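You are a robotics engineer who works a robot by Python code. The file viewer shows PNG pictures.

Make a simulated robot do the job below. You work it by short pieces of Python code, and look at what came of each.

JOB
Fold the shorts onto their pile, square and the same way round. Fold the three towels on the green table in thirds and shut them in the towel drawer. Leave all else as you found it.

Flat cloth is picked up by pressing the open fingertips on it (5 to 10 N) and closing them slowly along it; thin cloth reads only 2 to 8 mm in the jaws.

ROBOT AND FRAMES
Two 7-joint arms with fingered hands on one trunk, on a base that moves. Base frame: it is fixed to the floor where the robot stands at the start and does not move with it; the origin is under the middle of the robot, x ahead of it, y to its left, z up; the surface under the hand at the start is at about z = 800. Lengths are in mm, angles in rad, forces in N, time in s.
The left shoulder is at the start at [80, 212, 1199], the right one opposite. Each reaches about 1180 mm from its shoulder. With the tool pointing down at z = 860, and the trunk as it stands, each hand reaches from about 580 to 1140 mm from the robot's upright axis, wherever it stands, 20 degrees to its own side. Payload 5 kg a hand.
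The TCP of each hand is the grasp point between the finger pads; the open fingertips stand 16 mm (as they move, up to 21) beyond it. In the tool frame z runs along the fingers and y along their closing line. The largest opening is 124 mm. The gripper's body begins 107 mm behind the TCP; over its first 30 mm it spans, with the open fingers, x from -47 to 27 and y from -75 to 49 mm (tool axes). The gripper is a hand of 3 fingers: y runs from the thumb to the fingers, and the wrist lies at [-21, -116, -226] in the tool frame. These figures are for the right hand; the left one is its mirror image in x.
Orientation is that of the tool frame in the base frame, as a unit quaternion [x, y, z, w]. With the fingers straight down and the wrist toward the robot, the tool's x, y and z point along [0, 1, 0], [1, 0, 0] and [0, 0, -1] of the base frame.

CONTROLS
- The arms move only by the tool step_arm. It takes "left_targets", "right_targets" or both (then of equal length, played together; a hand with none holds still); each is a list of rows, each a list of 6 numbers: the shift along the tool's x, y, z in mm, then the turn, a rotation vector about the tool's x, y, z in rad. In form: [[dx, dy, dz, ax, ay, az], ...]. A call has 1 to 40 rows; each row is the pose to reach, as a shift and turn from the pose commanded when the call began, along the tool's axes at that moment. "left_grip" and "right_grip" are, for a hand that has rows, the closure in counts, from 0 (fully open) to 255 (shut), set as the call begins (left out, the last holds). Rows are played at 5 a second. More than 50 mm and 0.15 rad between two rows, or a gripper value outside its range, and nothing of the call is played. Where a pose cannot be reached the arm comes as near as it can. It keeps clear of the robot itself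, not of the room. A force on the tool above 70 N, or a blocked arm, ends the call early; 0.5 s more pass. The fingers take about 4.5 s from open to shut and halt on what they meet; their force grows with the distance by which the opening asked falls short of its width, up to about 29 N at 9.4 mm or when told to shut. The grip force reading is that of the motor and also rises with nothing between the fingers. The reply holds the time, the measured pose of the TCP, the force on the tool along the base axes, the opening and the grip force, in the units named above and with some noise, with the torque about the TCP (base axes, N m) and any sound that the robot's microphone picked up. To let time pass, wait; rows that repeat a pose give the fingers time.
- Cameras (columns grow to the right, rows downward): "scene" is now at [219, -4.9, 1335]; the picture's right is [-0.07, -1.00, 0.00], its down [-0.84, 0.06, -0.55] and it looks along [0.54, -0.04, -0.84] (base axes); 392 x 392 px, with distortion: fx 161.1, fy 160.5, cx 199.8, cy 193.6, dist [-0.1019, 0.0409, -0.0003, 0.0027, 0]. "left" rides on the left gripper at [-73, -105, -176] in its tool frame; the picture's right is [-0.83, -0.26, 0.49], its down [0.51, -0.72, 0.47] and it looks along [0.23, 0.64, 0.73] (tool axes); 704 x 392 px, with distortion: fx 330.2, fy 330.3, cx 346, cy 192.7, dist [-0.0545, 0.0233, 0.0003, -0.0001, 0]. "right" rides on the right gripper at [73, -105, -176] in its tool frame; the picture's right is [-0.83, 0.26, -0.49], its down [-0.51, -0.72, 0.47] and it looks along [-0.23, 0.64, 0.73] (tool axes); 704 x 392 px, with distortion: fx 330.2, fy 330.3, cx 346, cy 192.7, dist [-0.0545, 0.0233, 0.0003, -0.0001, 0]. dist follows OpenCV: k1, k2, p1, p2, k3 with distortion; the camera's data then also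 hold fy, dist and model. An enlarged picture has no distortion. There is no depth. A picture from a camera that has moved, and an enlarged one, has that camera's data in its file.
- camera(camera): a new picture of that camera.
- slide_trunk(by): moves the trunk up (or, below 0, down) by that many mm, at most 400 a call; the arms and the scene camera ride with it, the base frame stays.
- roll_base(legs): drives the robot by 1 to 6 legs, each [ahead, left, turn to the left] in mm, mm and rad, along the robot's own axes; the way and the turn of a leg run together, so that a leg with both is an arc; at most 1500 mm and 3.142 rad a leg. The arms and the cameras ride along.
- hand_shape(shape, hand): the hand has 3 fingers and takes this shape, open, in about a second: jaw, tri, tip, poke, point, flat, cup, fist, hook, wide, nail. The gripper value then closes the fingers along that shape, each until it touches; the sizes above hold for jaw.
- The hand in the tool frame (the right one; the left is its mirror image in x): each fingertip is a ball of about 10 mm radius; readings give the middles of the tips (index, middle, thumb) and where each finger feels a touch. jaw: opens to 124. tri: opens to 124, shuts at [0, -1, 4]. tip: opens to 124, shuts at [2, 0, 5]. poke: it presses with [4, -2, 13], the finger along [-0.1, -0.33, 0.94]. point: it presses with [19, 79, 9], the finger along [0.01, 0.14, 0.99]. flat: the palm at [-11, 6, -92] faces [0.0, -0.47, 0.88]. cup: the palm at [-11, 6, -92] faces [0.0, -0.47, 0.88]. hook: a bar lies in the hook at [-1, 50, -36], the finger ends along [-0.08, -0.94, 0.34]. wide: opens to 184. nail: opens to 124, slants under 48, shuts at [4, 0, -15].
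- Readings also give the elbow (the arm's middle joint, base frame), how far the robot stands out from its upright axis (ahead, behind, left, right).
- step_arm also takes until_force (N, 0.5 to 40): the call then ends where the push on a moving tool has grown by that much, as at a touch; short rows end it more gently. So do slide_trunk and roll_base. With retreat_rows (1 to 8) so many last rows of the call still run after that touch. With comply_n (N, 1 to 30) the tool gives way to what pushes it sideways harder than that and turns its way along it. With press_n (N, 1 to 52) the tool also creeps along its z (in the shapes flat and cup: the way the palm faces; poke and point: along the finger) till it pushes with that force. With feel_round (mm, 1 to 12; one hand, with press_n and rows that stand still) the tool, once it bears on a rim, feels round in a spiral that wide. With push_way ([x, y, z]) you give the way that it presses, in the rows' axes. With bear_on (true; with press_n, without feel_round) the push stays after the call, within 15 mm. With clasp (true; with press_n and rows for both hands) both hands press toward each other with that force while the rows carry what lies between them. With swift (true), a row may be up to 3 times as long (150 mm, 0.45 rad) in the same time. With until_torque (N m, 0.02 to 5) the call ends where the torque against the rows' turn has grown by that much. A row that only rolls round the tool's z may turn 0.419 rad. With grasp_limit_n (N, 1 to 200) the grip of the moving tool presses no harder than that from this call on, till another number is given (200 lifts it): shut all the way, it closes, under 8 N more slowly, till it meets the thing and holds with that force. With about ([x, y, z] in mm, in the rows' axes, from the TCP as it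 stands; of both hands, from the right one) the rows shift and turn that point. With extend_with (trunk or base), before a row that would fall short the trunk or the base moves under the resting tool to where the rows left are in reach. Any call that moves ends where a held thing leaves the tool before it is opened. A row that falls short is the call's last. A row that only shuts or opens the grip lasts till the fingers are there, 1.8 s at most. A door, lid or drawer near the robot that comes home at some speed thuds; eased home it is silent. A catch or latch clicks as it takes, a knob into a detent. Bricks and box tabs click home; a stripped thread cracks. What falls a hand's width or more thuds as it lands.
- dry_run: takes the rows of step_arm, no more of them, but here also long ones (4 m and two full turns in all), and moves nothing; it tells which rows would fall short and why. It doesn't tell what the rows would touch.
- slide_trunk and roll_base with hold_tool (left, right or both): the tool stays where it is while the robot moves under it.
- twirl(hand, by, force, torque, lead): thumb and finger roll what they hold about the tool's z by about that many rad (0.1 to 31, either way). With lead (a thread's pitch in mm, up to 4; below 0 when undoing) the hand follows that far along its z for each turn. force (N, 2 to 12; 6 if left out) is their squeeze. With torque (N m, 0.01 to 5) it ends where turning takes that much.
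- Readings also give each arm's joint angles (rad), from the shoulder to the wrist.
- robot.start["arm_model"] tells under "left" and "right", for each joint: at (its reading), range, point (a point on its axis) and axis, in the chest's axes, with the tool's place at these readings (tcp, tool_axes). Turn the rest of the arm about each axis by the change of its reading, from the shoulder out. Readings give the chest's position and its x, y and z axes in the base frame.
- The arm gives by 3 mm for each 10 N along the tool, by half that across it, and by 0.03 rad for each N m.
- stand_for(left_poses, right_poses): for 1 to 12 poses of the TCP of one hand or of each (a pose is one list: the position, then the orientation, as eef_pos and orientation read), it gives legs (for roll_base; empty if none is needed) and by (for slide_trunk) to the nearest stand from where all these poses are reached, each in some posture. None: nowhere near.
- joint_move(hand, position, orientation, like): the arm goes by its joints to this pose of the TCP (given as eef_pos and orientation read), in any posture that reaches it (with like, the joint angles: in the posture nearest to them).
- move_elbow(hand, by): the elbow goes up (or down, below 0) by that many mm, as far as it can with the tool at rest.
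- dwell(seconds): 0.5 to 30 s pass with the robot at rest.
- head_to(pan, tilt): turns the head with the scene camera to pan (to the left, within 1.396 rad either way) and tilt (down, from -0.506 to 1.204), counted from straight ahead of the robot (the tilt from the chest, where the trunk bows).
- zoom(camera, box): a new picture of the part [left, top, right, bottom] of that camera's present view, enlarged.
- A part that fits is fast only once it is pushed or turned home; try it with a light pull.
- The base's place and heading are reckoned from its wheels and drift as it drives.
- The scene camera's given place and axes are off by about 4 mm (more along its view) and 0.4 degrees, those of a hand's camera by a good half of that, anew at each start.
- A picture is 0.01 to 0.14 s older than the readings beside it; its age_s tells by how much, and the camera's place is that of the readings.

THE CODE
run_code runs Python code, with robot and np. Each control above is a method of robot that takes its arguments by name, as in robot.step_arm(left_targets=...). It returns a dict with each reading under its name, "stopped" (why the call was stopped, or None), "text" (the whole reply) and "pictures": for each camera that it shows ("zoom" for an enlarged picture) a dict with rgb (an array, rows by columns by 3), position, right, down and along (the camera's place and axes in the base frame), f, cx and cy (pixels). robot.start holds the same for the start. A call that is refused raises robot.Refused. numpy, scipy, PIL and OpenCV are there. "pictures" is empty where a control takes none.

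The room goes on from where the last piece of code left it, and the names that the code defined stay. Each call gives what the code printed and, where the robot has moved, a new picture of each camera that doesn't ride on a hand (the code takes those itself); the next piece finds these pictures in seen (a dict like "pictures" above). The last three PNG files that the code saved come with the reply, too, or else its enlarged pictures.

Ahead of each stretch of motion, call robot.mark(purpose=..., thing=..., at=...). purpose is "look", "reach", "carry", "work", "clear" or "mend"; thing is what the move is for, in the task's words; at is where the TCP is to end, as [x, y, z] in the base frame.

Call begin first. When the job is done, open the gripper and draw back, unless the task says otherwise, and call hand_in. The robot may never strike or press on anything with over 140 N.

Request:
begin()

```text
The code runs in /workdir/runs/start0.
t: 0.0
left_eef_pos: [747.9, 365.0, 858.7]
left_orientation: [0.708, 0.706, 0.002, 0.003]
left_wrist_force: [0.0, 0.0, 0.0]
left_torque: [0.0, 0.0, 0.0]
left_gripper_width: 123.7
left_gripper_force: 0.0
left_shape: jaw
left_fingertips: [[-9.0, 71.2, 3.9], [17.0, 71.5, 5.4], [0.3, -72.0, 1.3]]
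left_joint angles: [0.92, 0.496, 0.005, 1.913, 0.482, -1.618, 0.154]
left_elbow: [275.1, 439.2, 825.0]
right_eef_pos: [808.1, -297.9, 853.2]
right_orientation: [0.707, 0.707, 0.001, 0.003]
right_wrist_force: [0.0, 0.0, 0.0]
right_torque: [0.0, 0.0, 0.0]
right_gripper_width: 123.7
right_gripper_force: 0.0
right_shape: jaw
right_fingertips: [[9.7, 71.1, 3.8], [-16.5, 71.6, 6.2], [-0.1, -71.9, 2.3]]
right_joint angles: [1.211, 0.778, -0.583, 1.789, 0.663, -1.377, 0.574]
right_elbow: [327.0, -533.0, 944.0]
trunk travel left (down, up): [-394.0, 169.0]
robot x, y, heading: [-2.1, 1.3, 0.005]
stands out: [900.0, 270.0, 520.0, 630.0]
chest position: [62.2, 0.3, 1209.1]
chest axes: [[0.8653, 0.0, -0.5012], [0.0, 1.0, 0.0], [0.5012, 0.0, 0.8653]]
head pan, tilt: [-0.07, 0.995]
at 0 s; pictures: scene
```

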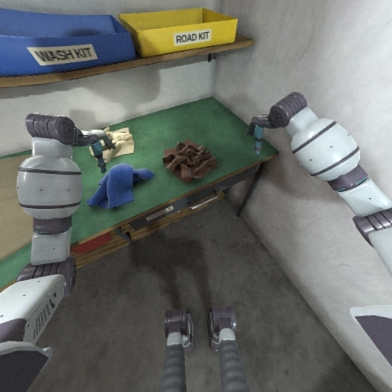

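```python
import numpy as np, cv2, os
from PIL import Image
print(os.getcwd())
print(robot.start.keys())
print(robot.start['arm_model'])
def save(p,name,scale=1):
    im=Image.fromarray(p['rgb'].astype(np.uint8))
    if scale!=1: im=im.resize((int(im.width*scale),int(im.height*scale)),Image.LANCZOS)
    im.save(name)
r=robot.camera(camera='scene'); print(r['text']); ps=r['pictures']['scene']; print({k:v for k,v in ps.items() if k!='rgb'})
save(ps,'s.png',2.5)
r=robot.camera(camera='left'); save(r['pictures']['left'],'l.png',1.5)
r=robot.camera(camera='right'); save(r['pictures']['right'],'r.png',1.5)
```

```text
/workdir/runs/start0
dict_keys(['stopped', 'text', 't', 'left_eef_pos', 'left_orientation', 'left_wrist_force', 'left_torque', 'left_gripper_width', 'left_gripper_force', 'left_shape', 'left_fingertips', 'left_joint angles', 'left_elbow', 'right_eef_pos', 'right_orientation', 'right_wrist_force', 'right_torque', 'right_gripper_width', 'right_gripper_force', 'right_shape', 'right_fingertips', 'right_joint angles', 'right_elbow', 'trunk travel left (down, up)', 'robot x, y, heading', 'stands out', 'chest position', 'chest axes', 'head pan, tilt', 'pictures', 'arm_model'])
{'left': {'at': [0.92014, 0.49585, 0.00454, 1.91271, 0.48241, -1.61757, 0.15376], 'range': [[-1.15192, 2.96706], [-0.40143, 2.56563], [-2.56563, 2.56563], [0.03491, 2.51327], [-2.86234, 2.86234], [-2.00713, 2.00713], [-3.00197, 3.00197]], 'point': [[20.0, 127.9, 0.0], [20.0, 211.7, 0.0], [120.4, 280.0, -76.5], [376.5, 439.5, -226.2], [454.7, 433.6, -103.3], [555.1, 386.9, 175.8], [605.9, 386.7, 154.8]], 'axis': [[0.0, -1.0, 0.0], [0.6056, 0.0, 0.7957], [-0.6999, -0.4758, 0.5327], [0.3814, -0.8796, -0.2845], [-0.3343, 0.1557, -0.9295], [-0.062, -0.9878, -0.1432], [-0.9238, 0.0025, 0.3829]], 'slides':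 [False, False, False, False, False, False, False], 'tcp': [769.2, 365.0, 40.2], 'tool_axes': [[0.0034, 1.0, 0.0017], [0.8618, -0.0038, 0.5073], [0.5073, -0.0003, -0.8618]]}, 'right': {'at': [1.21091, 0.77754, -0.58242, 1.78896, 0.66253, -1.37654, 0.57474], 'range': [[-1.15192, 2.96706], [-0.40143, 2.56563], [-2.56563, 2.56563], [0.03491, 2.51327], [-2.86234, 2.86234], [-2.00713, 2.00713], [-3.00197, 3.00197]], 'point': [[20.0, -128.0, 0.0], [20.0, -211.7, 0.0], [115.7, -312.4, -36.0], [362.6, -533.3, -96.9], [461.1, -479.3, -3.9], [609.9, -318.8, 201.7], [660.6, -318.9, 180.6]], 'axis': [[0.0, -1.0, 0.0], [-0.3522, 0.0, -0.9359], [0.667, -0.7015, -0.251], [-0.3546, -0.5952, 0.7211], [0.4954, 0.5345, 0.6848], [0.2081, -0.8384, 0.5038], [0.9231, -0.002, -0.3845]], 'slides': [False, False, False, False, False, False, False], 'tcp': [823.8, -298.0, 65.7], 'tool_axes': [[0.0011, 1.0, -0.0024], [0.8626, 0.0002, 0.5058], [0.5058, -0.0026, -0.8626]]}}
taken
{'position': array([ 219. ,   -4.9, 1335. ]), 'right': array([-0.0693, -0.9976,  0.    ]), 'down': array([-0.8364,  0.0581, -0.5451]), 'along': array([ 0.5438, -0.0378, -0.8384]), 'f': 161.1, 'cx': 199.8, 'cy': 193.6, 'fy': 160.5, 'dist': array([-0.1019,  0.0409, -0.0003,  0.0027,  0.    ]), 'model': 'radial', 'age_s': 0.036}
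at 0 s; pictures: s.png, l.png, r.png
```

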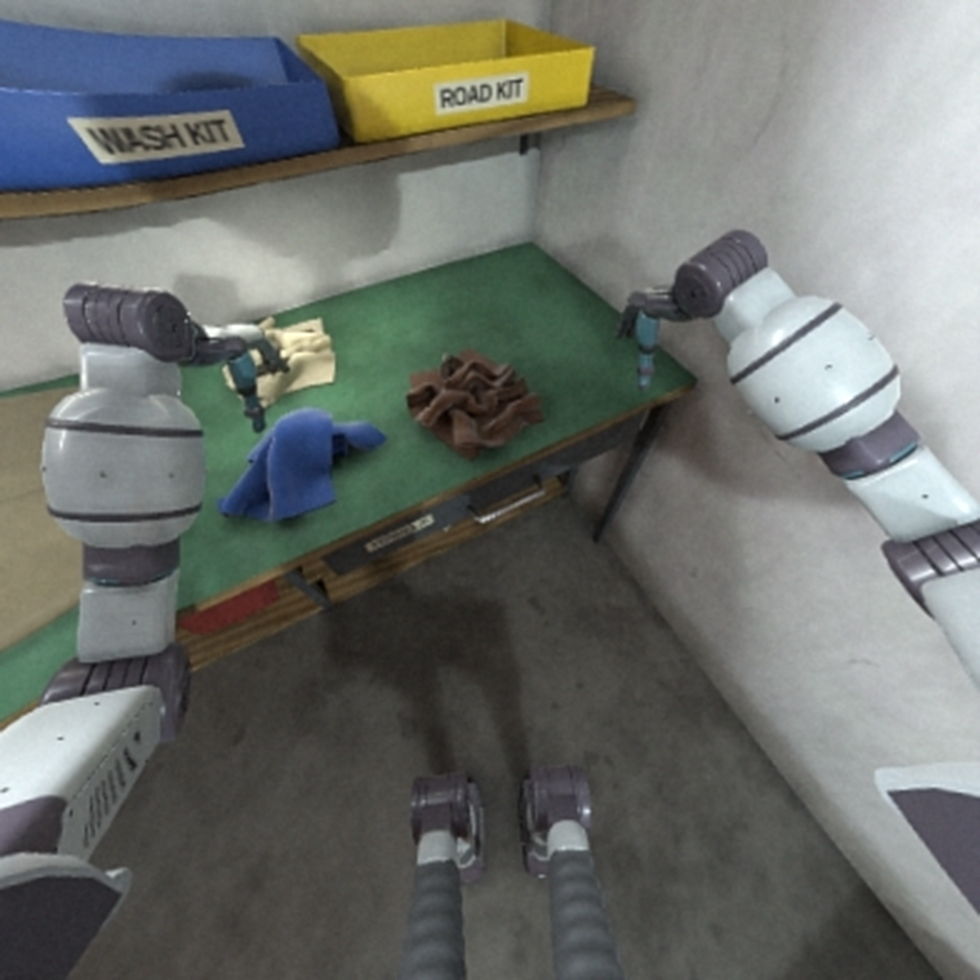

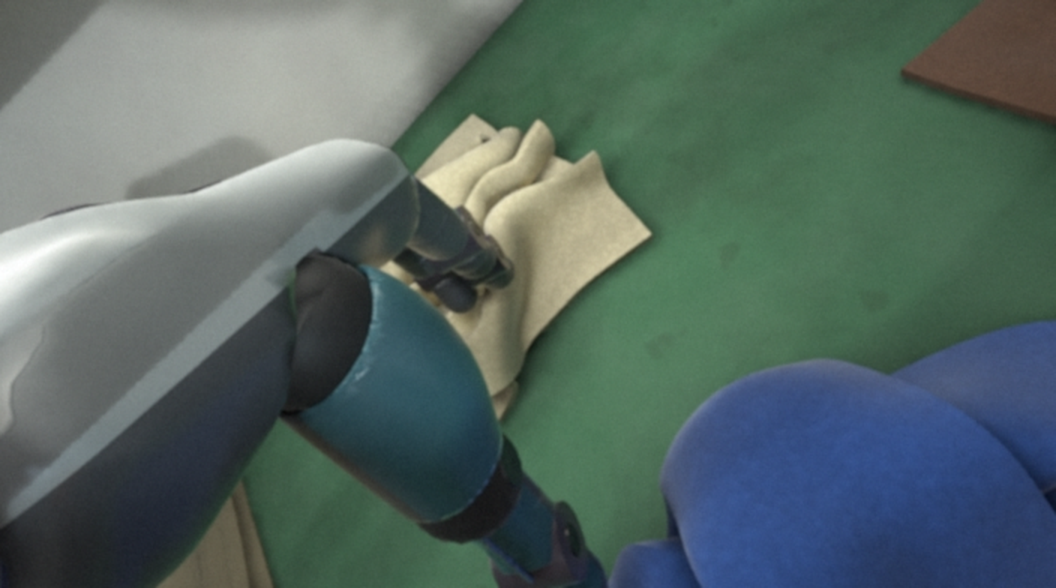

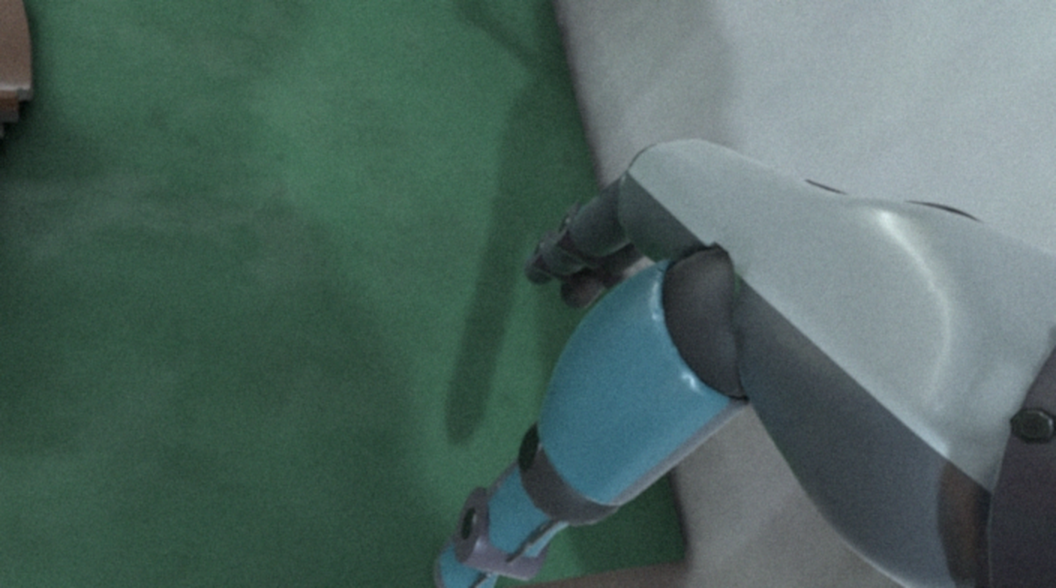

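```python
def zoom(cam,box,name):
    r=robot.zoom(camera=cam,box=list(map(int,box))); p=r['pictures']['zoom']; save(p,name); return p
z1=zoom('scene',[70,100,240,270],'z1.png'); print(z1['rgb'].shape,{k:v for k,v in z1.items() if k!='rgb'})
z2=zoom('scene',[115,170,245,260],'z2.png')
z3=zoom('scene',[0,130,130,300],'z3.png')
```

```text
(392, 392, 3) {'position': array([ 219. ,   -4.9, 1335. ]), 'right': array([-0.0693, -0.9976,  0.    ]), 'down': array([-0.8364,  0.0581, -0.5451]), 'along': array([ 0.5438, -0.0378, -0.8384]), 'f': 345.4, 'cx': 301.1, 'cy': 215.7, 'age_s': 0.036}
at 0 s; pictures: z1.png, z2.png, z3.png
```

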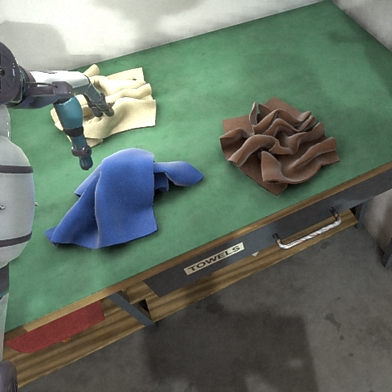

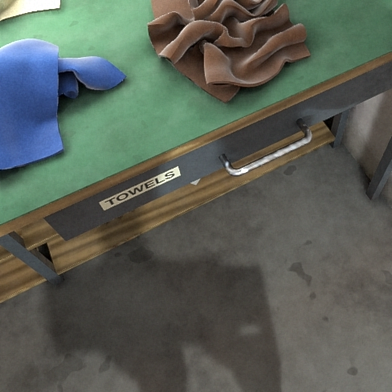

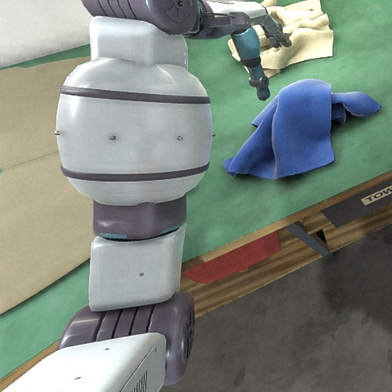

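```python
robot.mark(purpose='look',thing='shorts and their pile',at=[748,365,859])
r=robot.head_to(pan=0.85,tilt=0.65); print(r['text'])
p=robot.camera(camera='scene')['pictures']['scene']; save(p,'s.png',2.5); print({k:v for k,v in p.items() if k!='rgb'})
```

```text
t: 1.6
left_eef_pos: [747.9, 365.0, 858.7]
left_orientation: [0.708, 0.706, 0.002, 0.003]
left_wrist_force: [0.0, 0.2, -0.2]
left_torque: [-0.03, -0.03, -0.01]
left_gripper_width: 123.7
left_gripper_force: 0.0
left_shape: jaw
left_fingertips: [[-9.0, 71.2, 3.9], [17.0, 71.5, 5.4], [0.3, -72.0, 1.3]]
left_joint angles: [0.92, 0.496, 0.005, 1.913, 0.482, -1.618, 0.154]
left_elbow: [275.1, 439.2, 825.0]
right_eef_pos: [808.1, -297.9, 853.2]
right_orientation: [0.707, 0.707, 0.001, 0.003]
right_wrist_force: [0.0, 0.2, 0.1]
right_torque: [-0.04, 0.0, -0.01]
right_gripper_width: 123.7
right_gripper_force: 0.1
right_shape: jaw
right_fingertips: [[9.7, 71.1, 3.8], [-16.5, 71.6, 6.2], [-0.1, -71.9, 2.3]]
right_joint angles: [1.211, 0.778, -0.583, 1.789, 0.663, -1.377, 0.574]
right_elbow: [327.0, -533.0, 944.0]
trunk travel left (down, up): [-394.0, 169.0]
robot x, y, heading: [-2.1, 1.3, 0.005]
stands out: [900.0, 270.0, 520.0, 630.0]
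chest position: [62.2, 0.3, 1209.1]
chest axes: [[0.8653, 0.0, -0.5012], [0.0, 1.0, 0.0], [0.5012, 0.0, 0.8653]]
head pan, tilt: [0.85, 0.648]
{'position': array([ 206.3,   66. , 1362.9]), 'right': array([ 0.7516, -0.6596,  0.    ]), 'down': array([-0.3983, -0.4539, -0.7971]), 'along': array([ 0.5258,  0.5991, -0.6039]), 'f': 161.1, 'cx': 199.8, 'cy': 193.6, 'fy': 160.5, 'dist': array([-0.1019,  0.0409, -0.0003,  0.0027,  0.    ]), 'model': 'radial', 'age_s': 0.053}
at 2 s; pictures: scene, s.png
```

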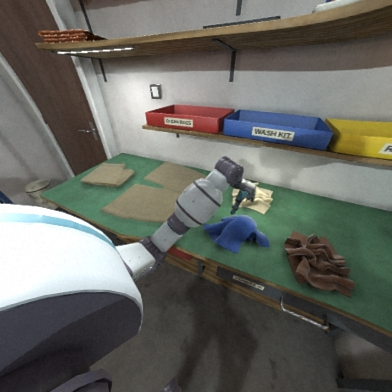

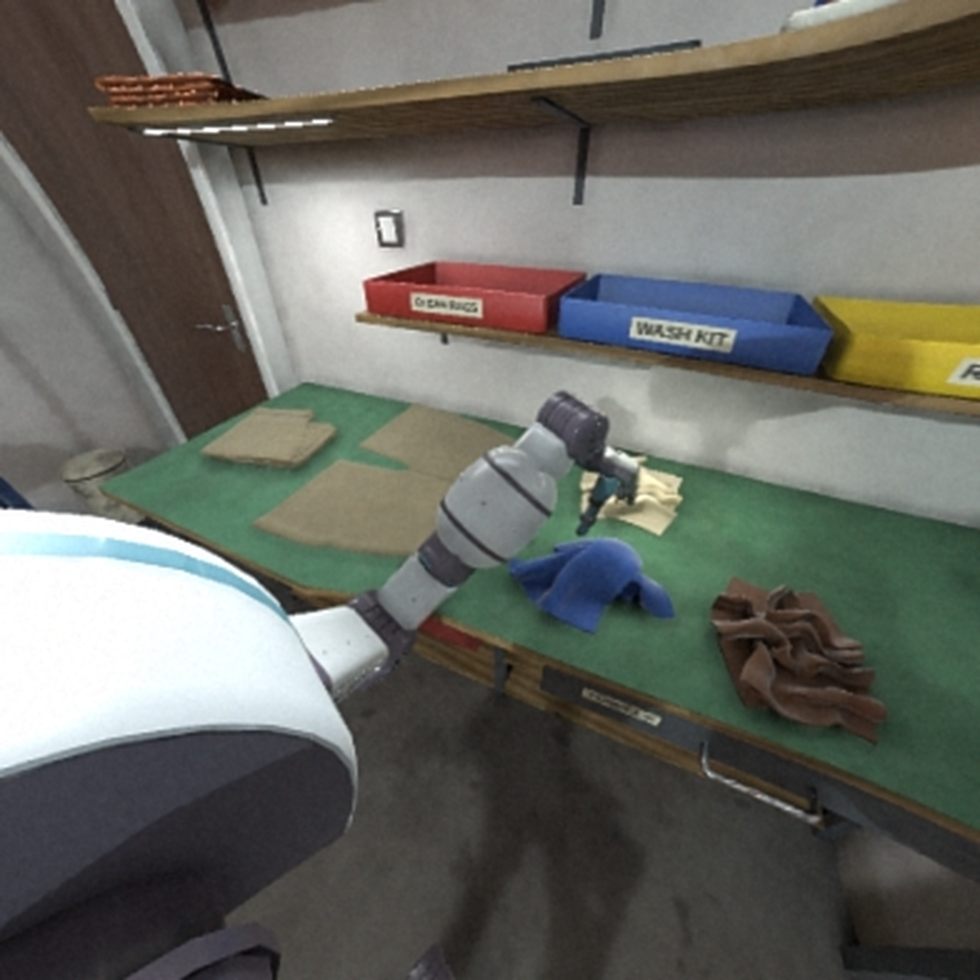

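```python
pA=p
def zoom(cam,box,name=None,scale=2):
    r=robot.zoom(camera=cam,box=list(map(int,box))); p=r['pictures']['zoom']
    if name: save(p,name,scale)
    return p
zA1=zoom('scene',[70,140,145,215],'z1.png',2.5)
zA2=zoom('scene',[80,130,220,270],'z2.png',2.5)
zA3=zoom('scene',[190,150,370,330],'z3.png',2.5)
```

```text
at 2 s; pictures: z1.png, z2.png, z3.png
```

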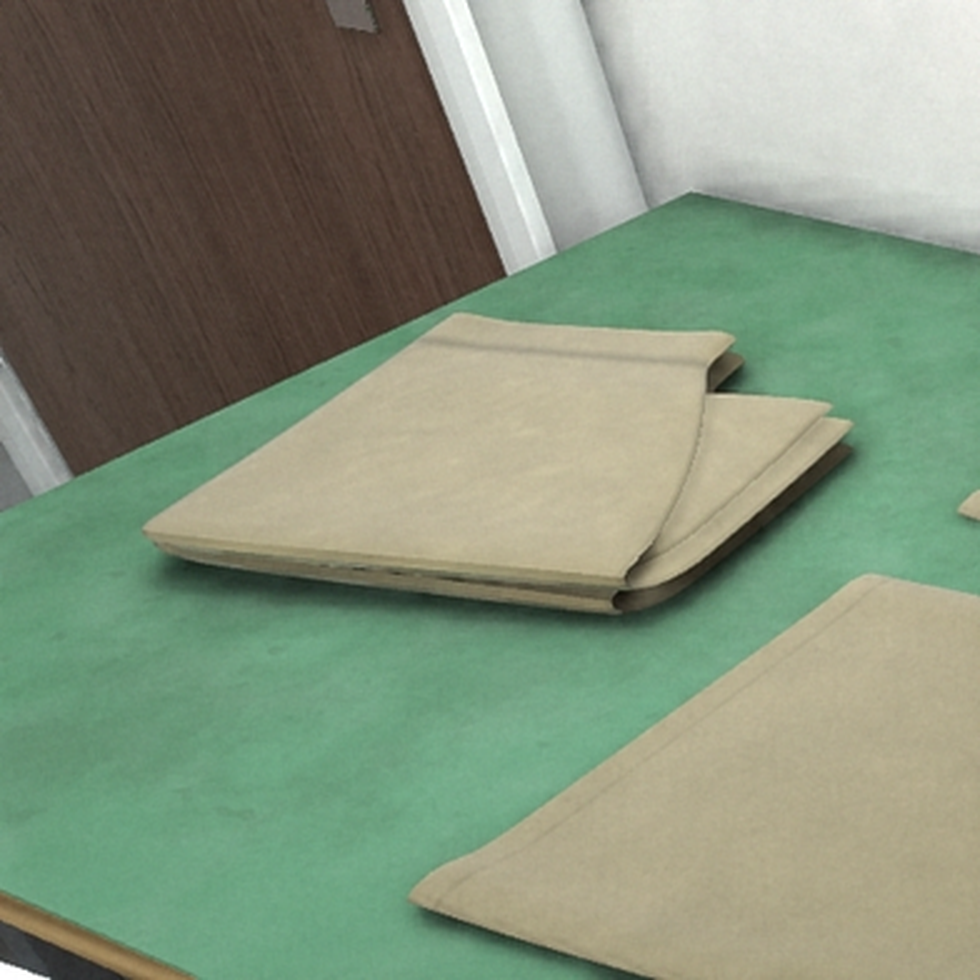

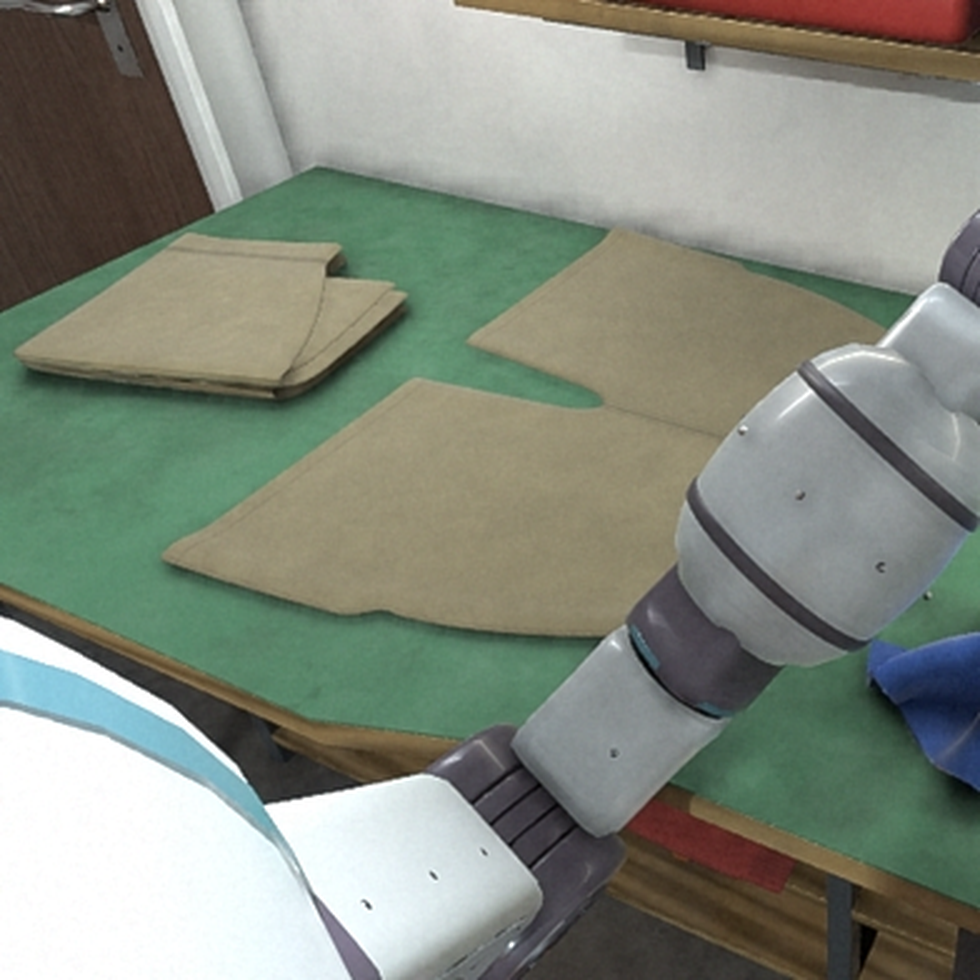

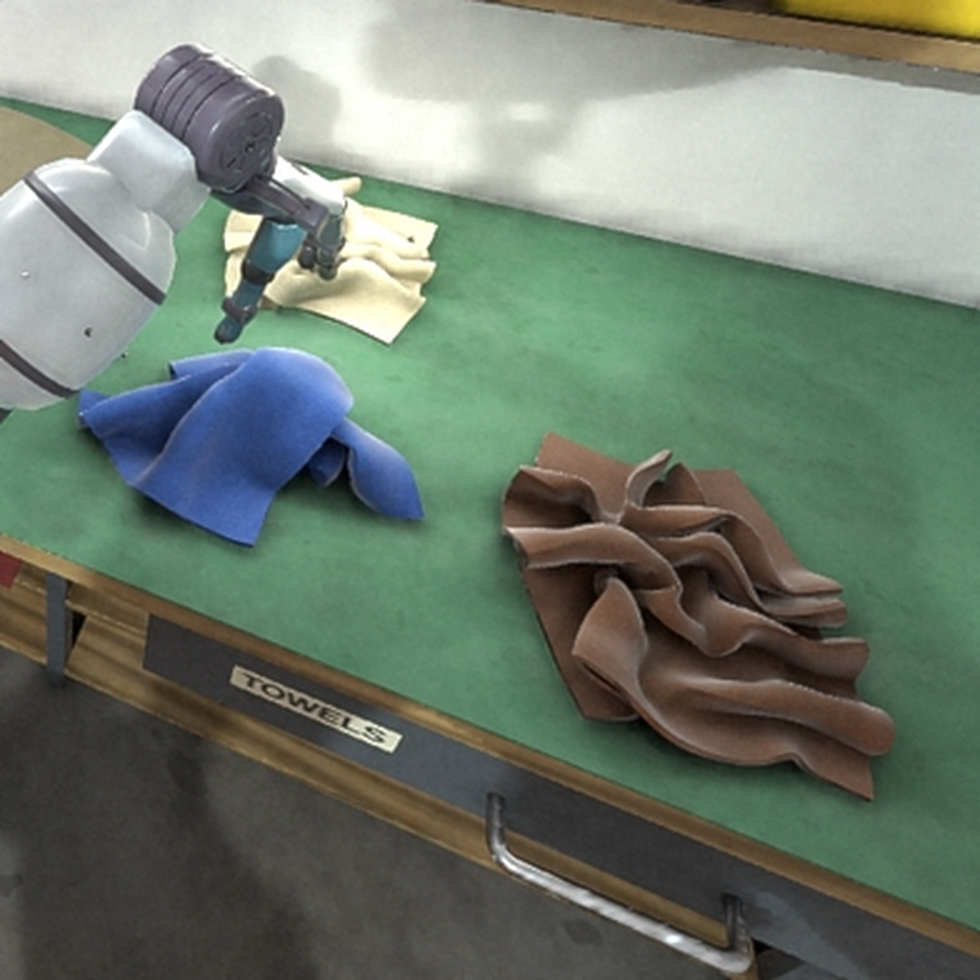

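```python
from scipy.spatial.transform import Rotation as Rot
def Kd(p):
    K=np.array([[p['f'],0,p['cx']],[0,p.get('fy',p['f']),p['cy']],[0,0,1.]])
    d=np.array(p['dist'],float) if 'dist' in p else np.zeros(5)
    return K,d
def Rc(p): return np.stack([p['right'],p['down'],p['along']],1)
def ray(p,u,v):
    K,d=Kd(p)
    xy=cv2.undistortPointsIter(np.array([[[u,v]]],float),K,d,None,None,(3,100,1e-9))[0,0]
    r=Rc(p)@np.array([xy[0],xy[1],1.]); return r/np.linalg.norm(r)
def onz(p,u,v,z=800,s=1):
    if s!=1: u=(u+.5)/s-.5; v=(v+.5)/s-.5
    r=ray(p,u,v); o=np.array(p['position'],float); return o+r*(z-o[2])/r[2]
def proj(p,P):
    P=np.atleast_2d(np.array(P,float)); K,d=Kd(p)
    c=(P-p['position'])@Rc(p)
    zz=np.where(c[:,2]>1,c[:,2],np.nan)
    x=c[:,0]/zz;y=c[:,1]/zz; r2=x*x+y*y
    k1,k2,p1,p2,k3=d; f=1+k1*r2+k2*r2**2+k3*r2**3
    xd=x*f+2*p1*x*y+p2*(r2+2*x*x); yd=y*f+p1*(r2+2*y*y)+2*p2*x*y
    return np.stack([K[0,0]*xd+K[0,2],K[1,1]*yd+K[1,2]],1)
def tri(obs):
    A=np.zeros((3,3));b=np.zeros(3)
    rs=[]
    for o in obs:
        p,u,v=o[:3]; s=o[3] if len(o)>3 else 1
        u=(u+.5)/s-.5; v=(v+.5)/s-.5
        r=ray(p,u,v); M=np.eye(3)-np.outer(r,r); A+=M; b+=M@p['position']; rs.append((M,p['position']))
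    X=np.linalg.solve(A,b); return X,[round(float(np.linalg.norm(M@(X-o))),1) for M,o in rs]
np.set_printoptions(precision=1,suppress=True)
print('front edge',onz(ps,694,378,s=2.5),onz(ps,180,608,s=2.5),onz(ps,2,718,s=2.5))
print('back right corner',onz(ps,531,243,s=2.5),onz(ps,2,392,s=2.5))
print('A front',onz(pA,100,487,s=2.5),onz(pA,310,588,s=2.5),onz(pA,500,640,s=2.5),onz(pA,975,843,s=2.5))
print('A back',onz(pA,305,383,s=2.5),onz(pA,975,523,s=2.5))
```

```text
front edge [ 791.4 -427.8  800. ] [392. 431. 800.] [276.1 586.7 800. ]
back right corner [1355.2 -167.6  800. ] [856.4 953.8 800. ]
A front [ -53.8 1269.8  800. ] [243.1 618.5 800. ] [432.5 324.7 800. ] [ 655.6 -188.2  800. ]
A back [ 566.9 1558.5  800. ] [1372.2 -151.9  800. ]
at 2 s; pictures: none, as the robot has not moved
```

```python
TH=0.47
def mkT(th):
    return np.array([[np.cos(th),-np.sin(th),0],[np.sin(th),np.cos(th),0],[0,0,1]])
RT=mkT(TH)
def t2b(P): return np.array(P,float)@RT.T
def b2t(P): return np.array(P,float)@RT
def ortho(ps_,xr,yr,z=800,res=1.0,name=None,grid=100,marks=None):
    # picture: up=+X, left=+Y (bench axes)
    xs=np.arange(xr[1],xr[0],-res); ys=np.arange(yr[1],yr[0],-res)
    Y,X=np.meshgrid(ys,xs); P=t2b(np.stack([X.ravel(),Y.ravel(),np.full(X.size,z)],1))
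    out=np.zeros(X.shape+(3,),np.uint8)
    if isinstance(ps_,dict): ps_=[ps_]
    for p in ps_:
        uv=proj(p,P); h,w=p['rgb'].shape[:2]
        c=(P-p['position'])@Rc(p); rr=np.hypot(c[:,0],c[:,1])/np.maximum(c[:,2],1e-3)
        ok=((uv[:,0]>=0)&(uv[:,0]<=w-1)&(uv[:,1]>=0)&(uv[:,1]<=h-1)&(rr<2.2)).reshape(X.shape)
        uv=np.nan_to_num(uv,nan=-10)
        im=cv2.remap(np.ascontiguousarray(p['rgb'].astype(np.uint8)),uv[:,0].reshape(X.shape).astype(np.float32),uv[:,1].reshape(X.shape).astype(np.float32),cv2.INTER_CUBIC)
        out[ok]=im[ok]
    raw=out.copy()
    if grid:
        ov=out.copy()
        for x in np.arange(np.ceil(xr[0]/grid)*grid,xr[1],grid):
            r_=int(round((xr[1]-x)/res)); cv2.line(ov,(0,r_),(out.shape[1],r_),(255,255,255),1)
        for y in np.arange(np.ceil(yr[0]/grid)*grid,yr[1],grid):
            c_=int(round((yr[1]-y)/res)); cv2.line(ov,(c_,0),(c_,out.shape[0]),(255,255,255),1)
        out=cv2.addWeighted(ov,0.3,out,0.7,0)
        for x in np.arange(np.ceil(xr[0]/grid)*grid,xr[1],grid):
            r_=int(round((xr[1]-x)/res)); cv2.putText(out,str(int(x)),(2,r_-2),0,0.42,(255,255,0),1,cv2.LINE_AA)
        for y in np.arange(np.ceil(yr[0]/grid)*grid,yr[1],grid):
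            c_=int(round((yr[1]-y)/res)); cv2.putText(out,str(int(y)),(c_+2,12),0,0.42,(255,255,0),1,cv2.LINE_AA)
    if marks is not None:
        for m in marks: cv2.circle(out,(int(round((yr[1]-m[1])/res)),int(round((xr[1]-m[0])/res))),4,(255,0,0),1,cv2.LINE_AA)
    if name: Image.fromarray(out).save(name)
    return raw
ortho([pA,zA2,zA1,zA3],(350,1350),(-850,1300),res=1.6,name='o.png');
ortho([ps,z1],(350,1350),(-850,1300),res=1.6,name='o2.png');
```

```text
at 2 s; pictures: o.png, o2.png
```

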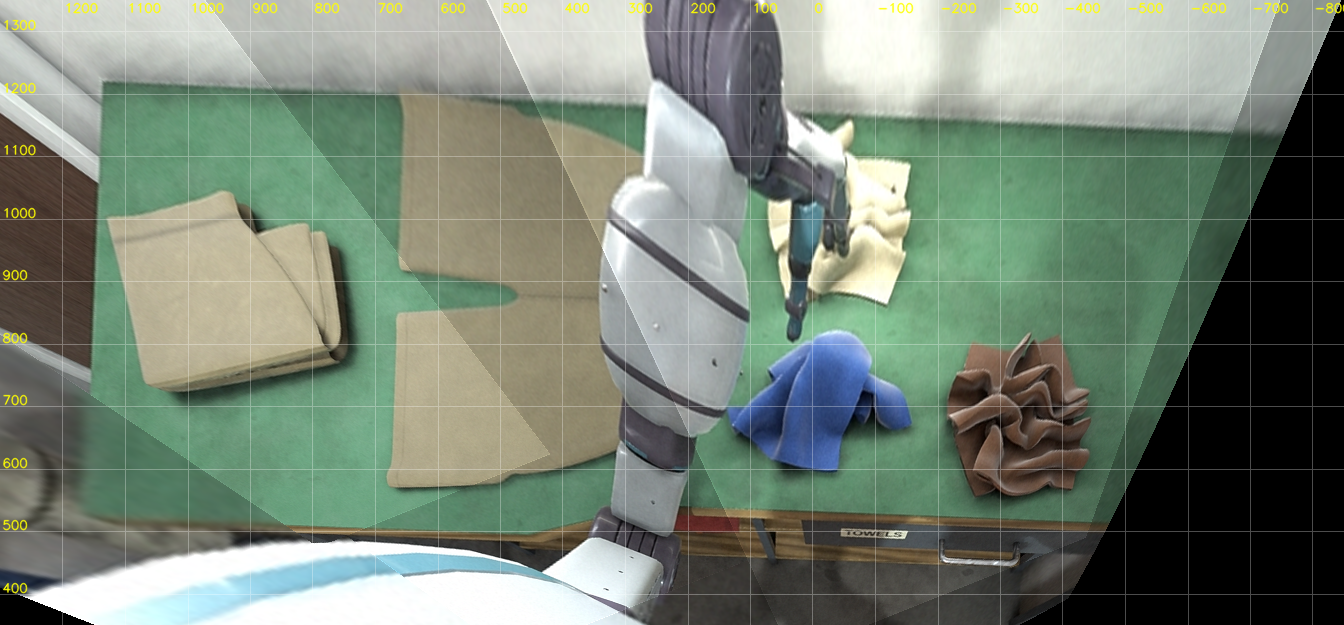

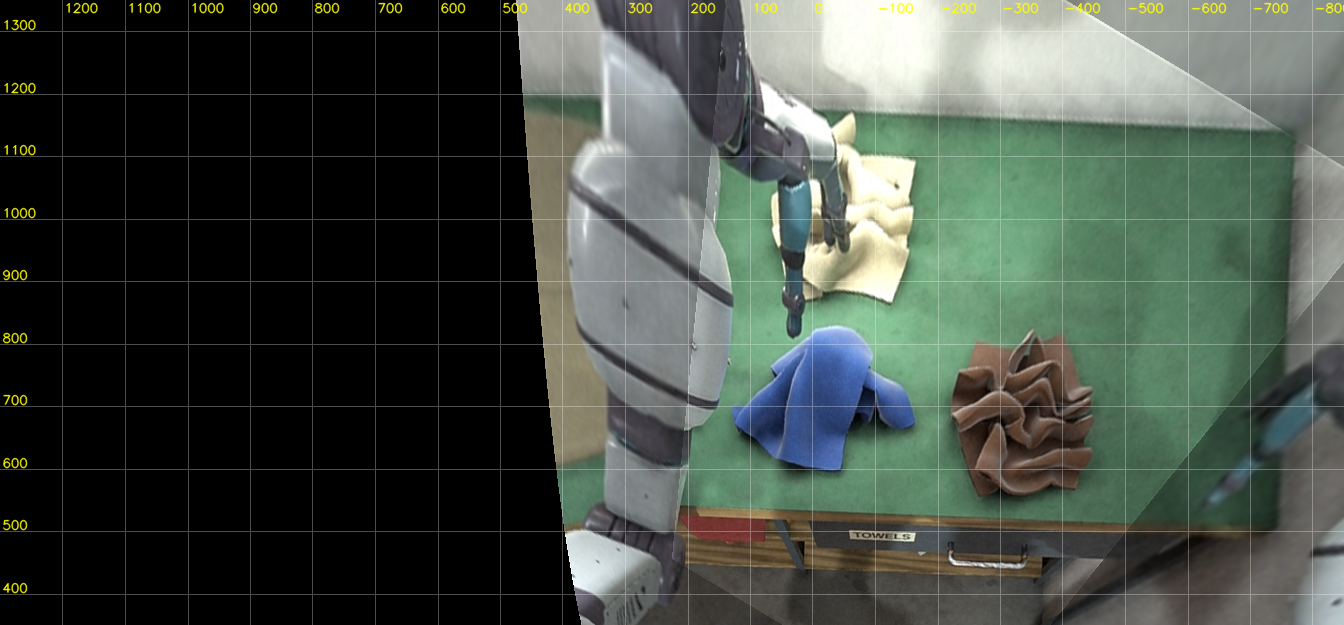

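```python
TH=0.428; RT=mkT(TH)
ortho([pA,zA2,zA1,zA3],(350,1350),(-850,1300),res=1.6,name='o.png');
r=robot.camera(camera='scene'); print(r['text'], r.keys())
for nm,o in dict(drawerhandleL=[(z2,229,167),(zA3,501,857,2.5)],drawerhandleR=[(z2,309,140),(zA3,741,962,2.5)],
   hbaseL=[(z2,223,158),(zA3,496,800,2.5)],hbaseR=[(z2,300,122),(zA3,732,902,2.5)],
   blue1=[(z1,157,231),(zA3,251,546,2.5)],cream=[(z1,155,125),(zA3,389,342,2.5)],brown=[(z1,275,195),(zA3,585,718,2.5)]).items():
    X,e=tri(o); print(nm,b2t(X),e)
```

```text
taken dict_keys(['stopped', 'text', 'taken', 'pictures'])
drawerhandleL [ 490.1 -207.   751.9] [5.8, 5.8]
drawerhandleR [ 523.3 -370.1  665.9] [1.8, 1.8]
hbaseL [ 569.9 -230.3  645.3] [0.5, 0.5]
hbaseR [ 572.7 -384.7  640.8] [0.9, 0.9]
blue1 [627.5 -12.1 758.8] [0.8, 0.8]
cream [937.5 -88.8 744.1] [2.0, 2.0]
brown [ 573.7 -241.6  790.1] [1.6, 1.6]
at 2 s; pictures: o.png
```

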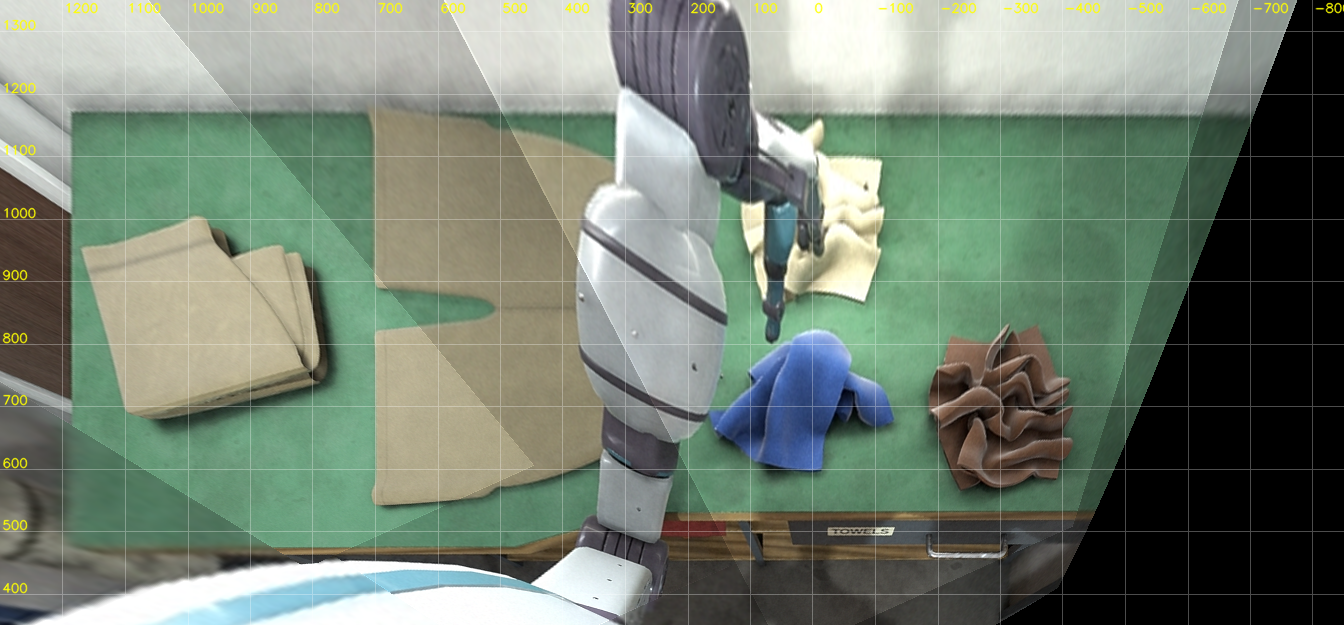

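```python
pl=robot.camera(camera='left')['pictures']['left']; pr=robot.camera(camera='right')['pictures']['right']
print({k:v for k,v in pl.items() if k!='rgb'})
for nm,o in dict(cream=[(z1,155,125),(zA3,389,342,2.5),(pl,651,235,1.5)],brownfar=[(zA3,548,432,2.5),(pl,902,72,1.5)],creamfar=[(z1,142,67),(zA3,437,225,2.5),(pl,474,115,1.5)],
  corner=[(ps,694,378,2.5),(pr,688,563,1.5)]).items():
    X,e=tri(o); print(nm,b2t(X),e)
save(pl,'l.png',1.5)
```

```text
{'position': array([ 642.2,  292.9, 1033. ]), 'right': array([-0.3, -0.8, -0.5]), 'down': array([-0.7,  0.5, -0.5]), 'along': array([ 0.6,  0.2, -0.7]), 'f': 330.2, 'cx': 346.0, 'cy': 192.7, 'fy': 330.3, 'dist': array([-0.1,  0. ,  0. , -0. ,  0. ]), 'model': 'radial', 'age_s': 0.042}
cream [869.  -87.6 802.2] [2.9, 5.7, 3.6]
brownfar [ 804.6 -219.5  812.2] [4.8, 4.8]
creamfar [1080.8 -114.2  812. ] [5.3, 6.7, 5.7]
corner [ 537.3 -714.7  812.2] [7.4, 7.4]
at 2 s; pictures: l.png
```

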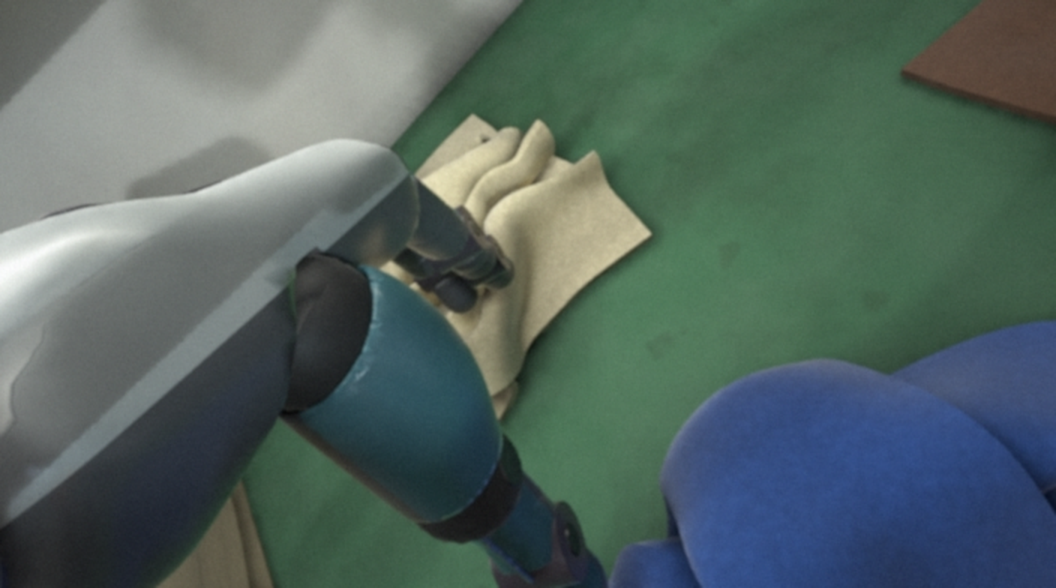

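```python
S={}
def upd(r,show=True):
    for k,v in r.items():
        if k not in('pictures','text'): S[k]=v
    if show: st(r)
    return r
def pose(h):
    return np.array(S[h+'_eef_pos'],float),Rot.from_quat(S[h+'_orientation'])
def basebench():
    x,y,a=S['robot x, y, heading']; P=b2t([x,y,0]); return P[0],P[1],a-TH
def st(r=None):
    if r is not None and r.get('stopped'): print('STOPPED:',r['stopped'])
    if r is not None:
        known=('t:','left_','right_','trunk travel','robot x','stands out','chest ','head pan')
        for ln in r['text'].split('\n'):
            if not ln.startswith(known): print('  >',ln)
    for h in('left','right'):
        p,R=pose(h); M=RT.T@R.as_matrix()
        print(h[0].upper(),b2t(p),'z',np.round(M[:,2],2).tolist(),'y',np.round(M[:,1],2).tolist(),'F',b2t(S[h+'_wrist_force']),'w',S[h+'_gripper_width'],'gf',S[h+'_gripper_force'],'elb',b2t(S[h+'_elbow']))
    print('t',S['t'],'base',np.round(basebench(),3).tolist(),'trunk',S['trunk travel left (down, up)'])
def drive_to(X,Y,a=0.0,**kw):
    x,y,h=S['robot x, y, heading']; T=t2b([X,Y,0]); d=T[:2]-np.array([x,y]); da=TH+a-h
    loc=np.array([[np.cos(h),np.sin(h)],[-np.sin(h),np.cos(h)]])@d
    if abs(da)>1e-4:
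        A=np.array([[np.sin(da),-(1-np.cos(da))],[1-np.cos(da),np.sin(da)]])/da
        loc=np.linalg.solve(A,loc)
    print('leg',loc,round(da,3))
    return upd(robot.roll_base(legs=[[float(loc[0]),float(loc[1]),float(da)]],**kw))
upd({k:v for k,v in robot.start.items() if k!='arm_model'},False)
print('feet',onz(ps,440,775,z=150,s=2.5),onz(ps,440,775,z=0,s=2.5))
robot.mark(purpose='reach',thing='shorts',at=t2b([730,835,960]).tolist())
upd(robot.slide_trunk(by=100))
print(S['chest position'],S['chest axes'])
```

```text
feet [142.6 151.  150. ] [132.9 170.7   0. ]
L [832.4  21.2 956.8] z [0.0, -0.0, -1.0] y [0.91, -0.42, 0.0] F [ 0.8  0.2 -0.3] w 123.7 gf 0.1 elb [429.1 316.4 956. ]
R [ 611.6 -606.3  950.6] z [0.0, -0.0, -1.0] y [0.91, -0.42, 0.0] F [0.1 0.3 0.7] w 123.7 gf 0.0 elb [  85.3 -569.8 1010. ]
t 3.4 base [-1.371, 2.054, -0.423] trunk [-494.0, 69.0]
[34.3, -0.1, 1313.1] [[0.9368, 0.0, -0.3499], [0.0, 1.0, 0.0], [0.3499, 0.0, 0.9368]]
at 3 s; pictures: scene
```

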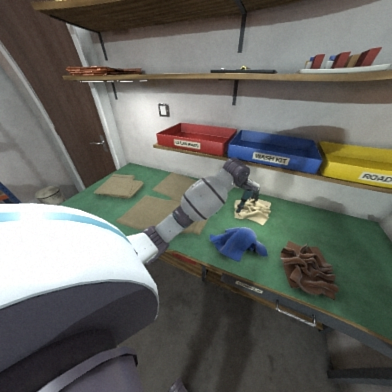

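```python
pB=robot.camera(camera='scene')['pictures']['scene']; save(pB,'s.png',2.5)
zB1=zoom('scene',[140,110,260,230],'z1.png',2.5)
zB2=zoom('scene',[0,130,110,240],'z2.png',2.5)
```

```text
at 3 s; pictures: s.png, z1.png, z2.png
```

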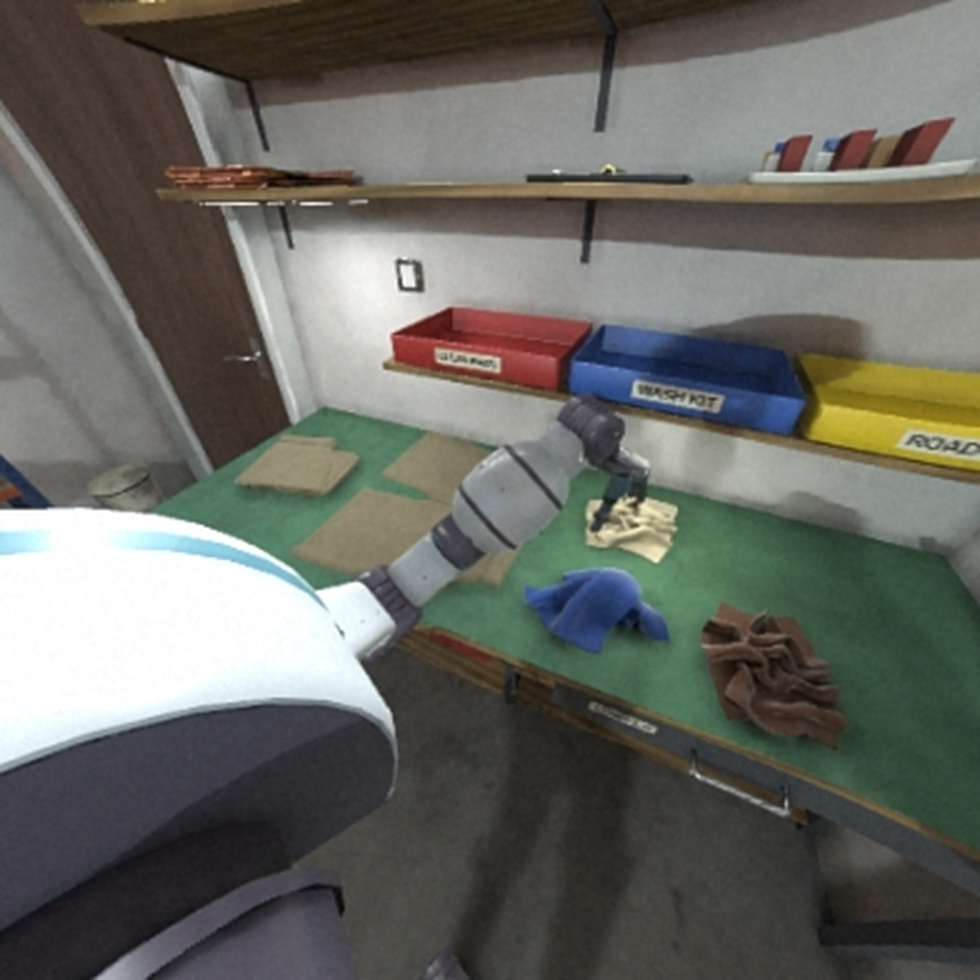

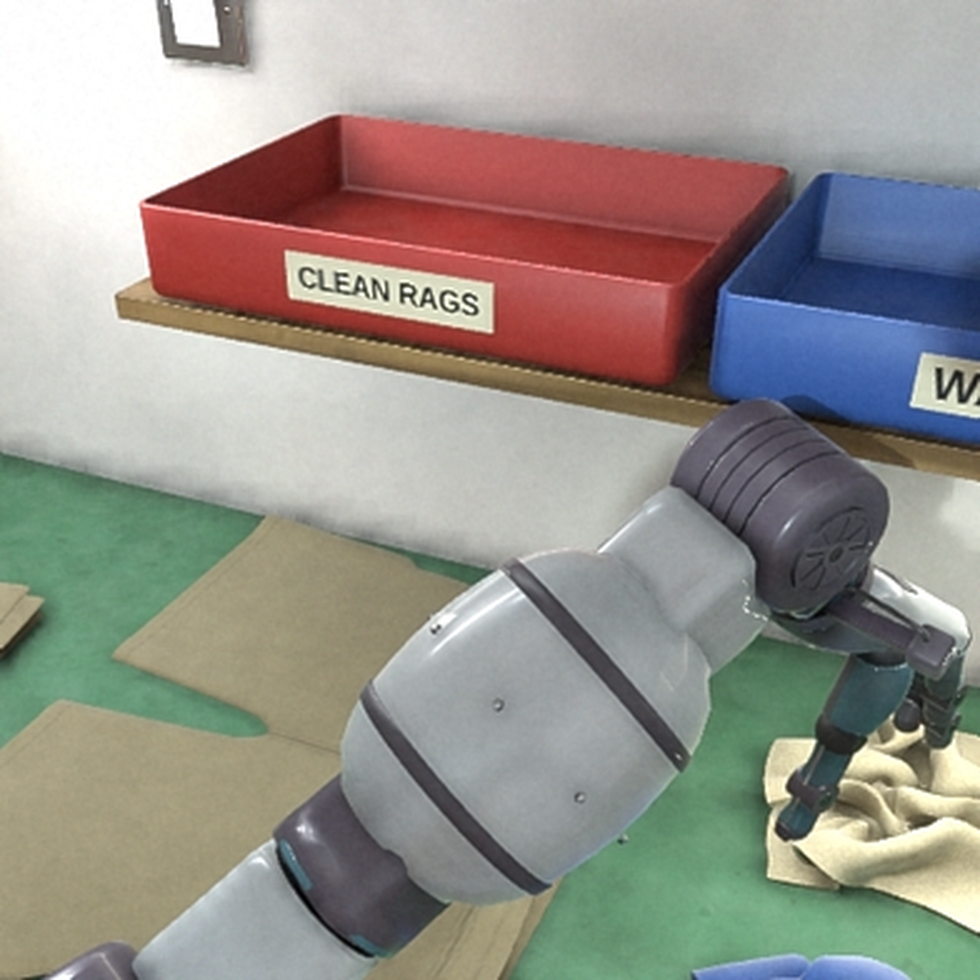

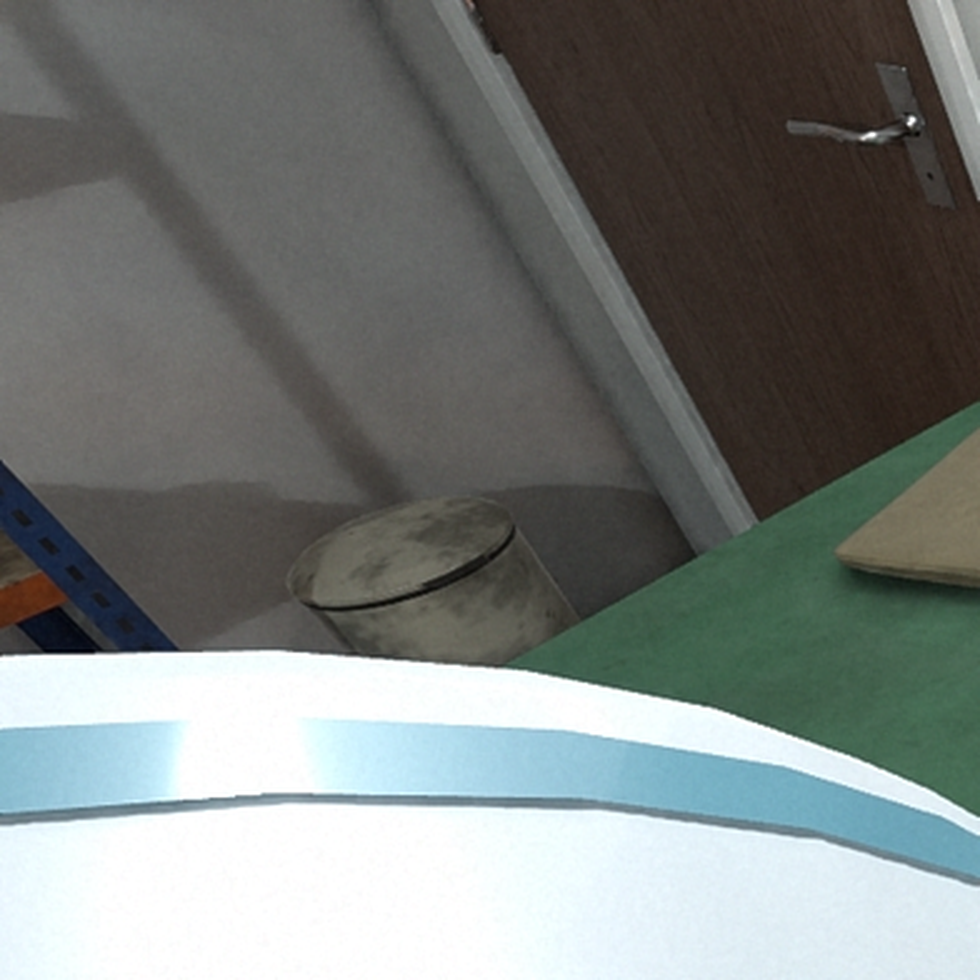

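```python
for nm,o in dict(shelfL=[(pA,356,316,2.5),(zB1,116,296,2.5)],redTL=[(pA,363,282,2.5),(zB1,141,203,2.5)],upL=[(pA,89,108,2.5),(pB,156,189,2.5)],bin=[(pA,95,465,2.5),(pB,120,482,2.5)],wash=[(pA,630,317,2.5),(pB,634,380,2.5),(ps,67,118,2.5)]).items():
    X,e=tri(o); print(nm,b2t(X),e)
ortho([pB,zB1],(350,1350),(-850,1300),res=1.6,name='o.png');
```

```text
shelfL [ 892.6  616.6 1148.2] [0.2, 0.2]
redTL [ 893.   581.  1218.2] [0.8, 0.8]
upL [ 873.6 1204.2 1501.8] [0.3, 0.3]
bin [ 765.6 2338.1  362.3] [3.3, 3.3]
wash [ 903.7   53.2 1199. ] [4.3, 2.6, 6.1]
at 3 s; pictures: o.png
```

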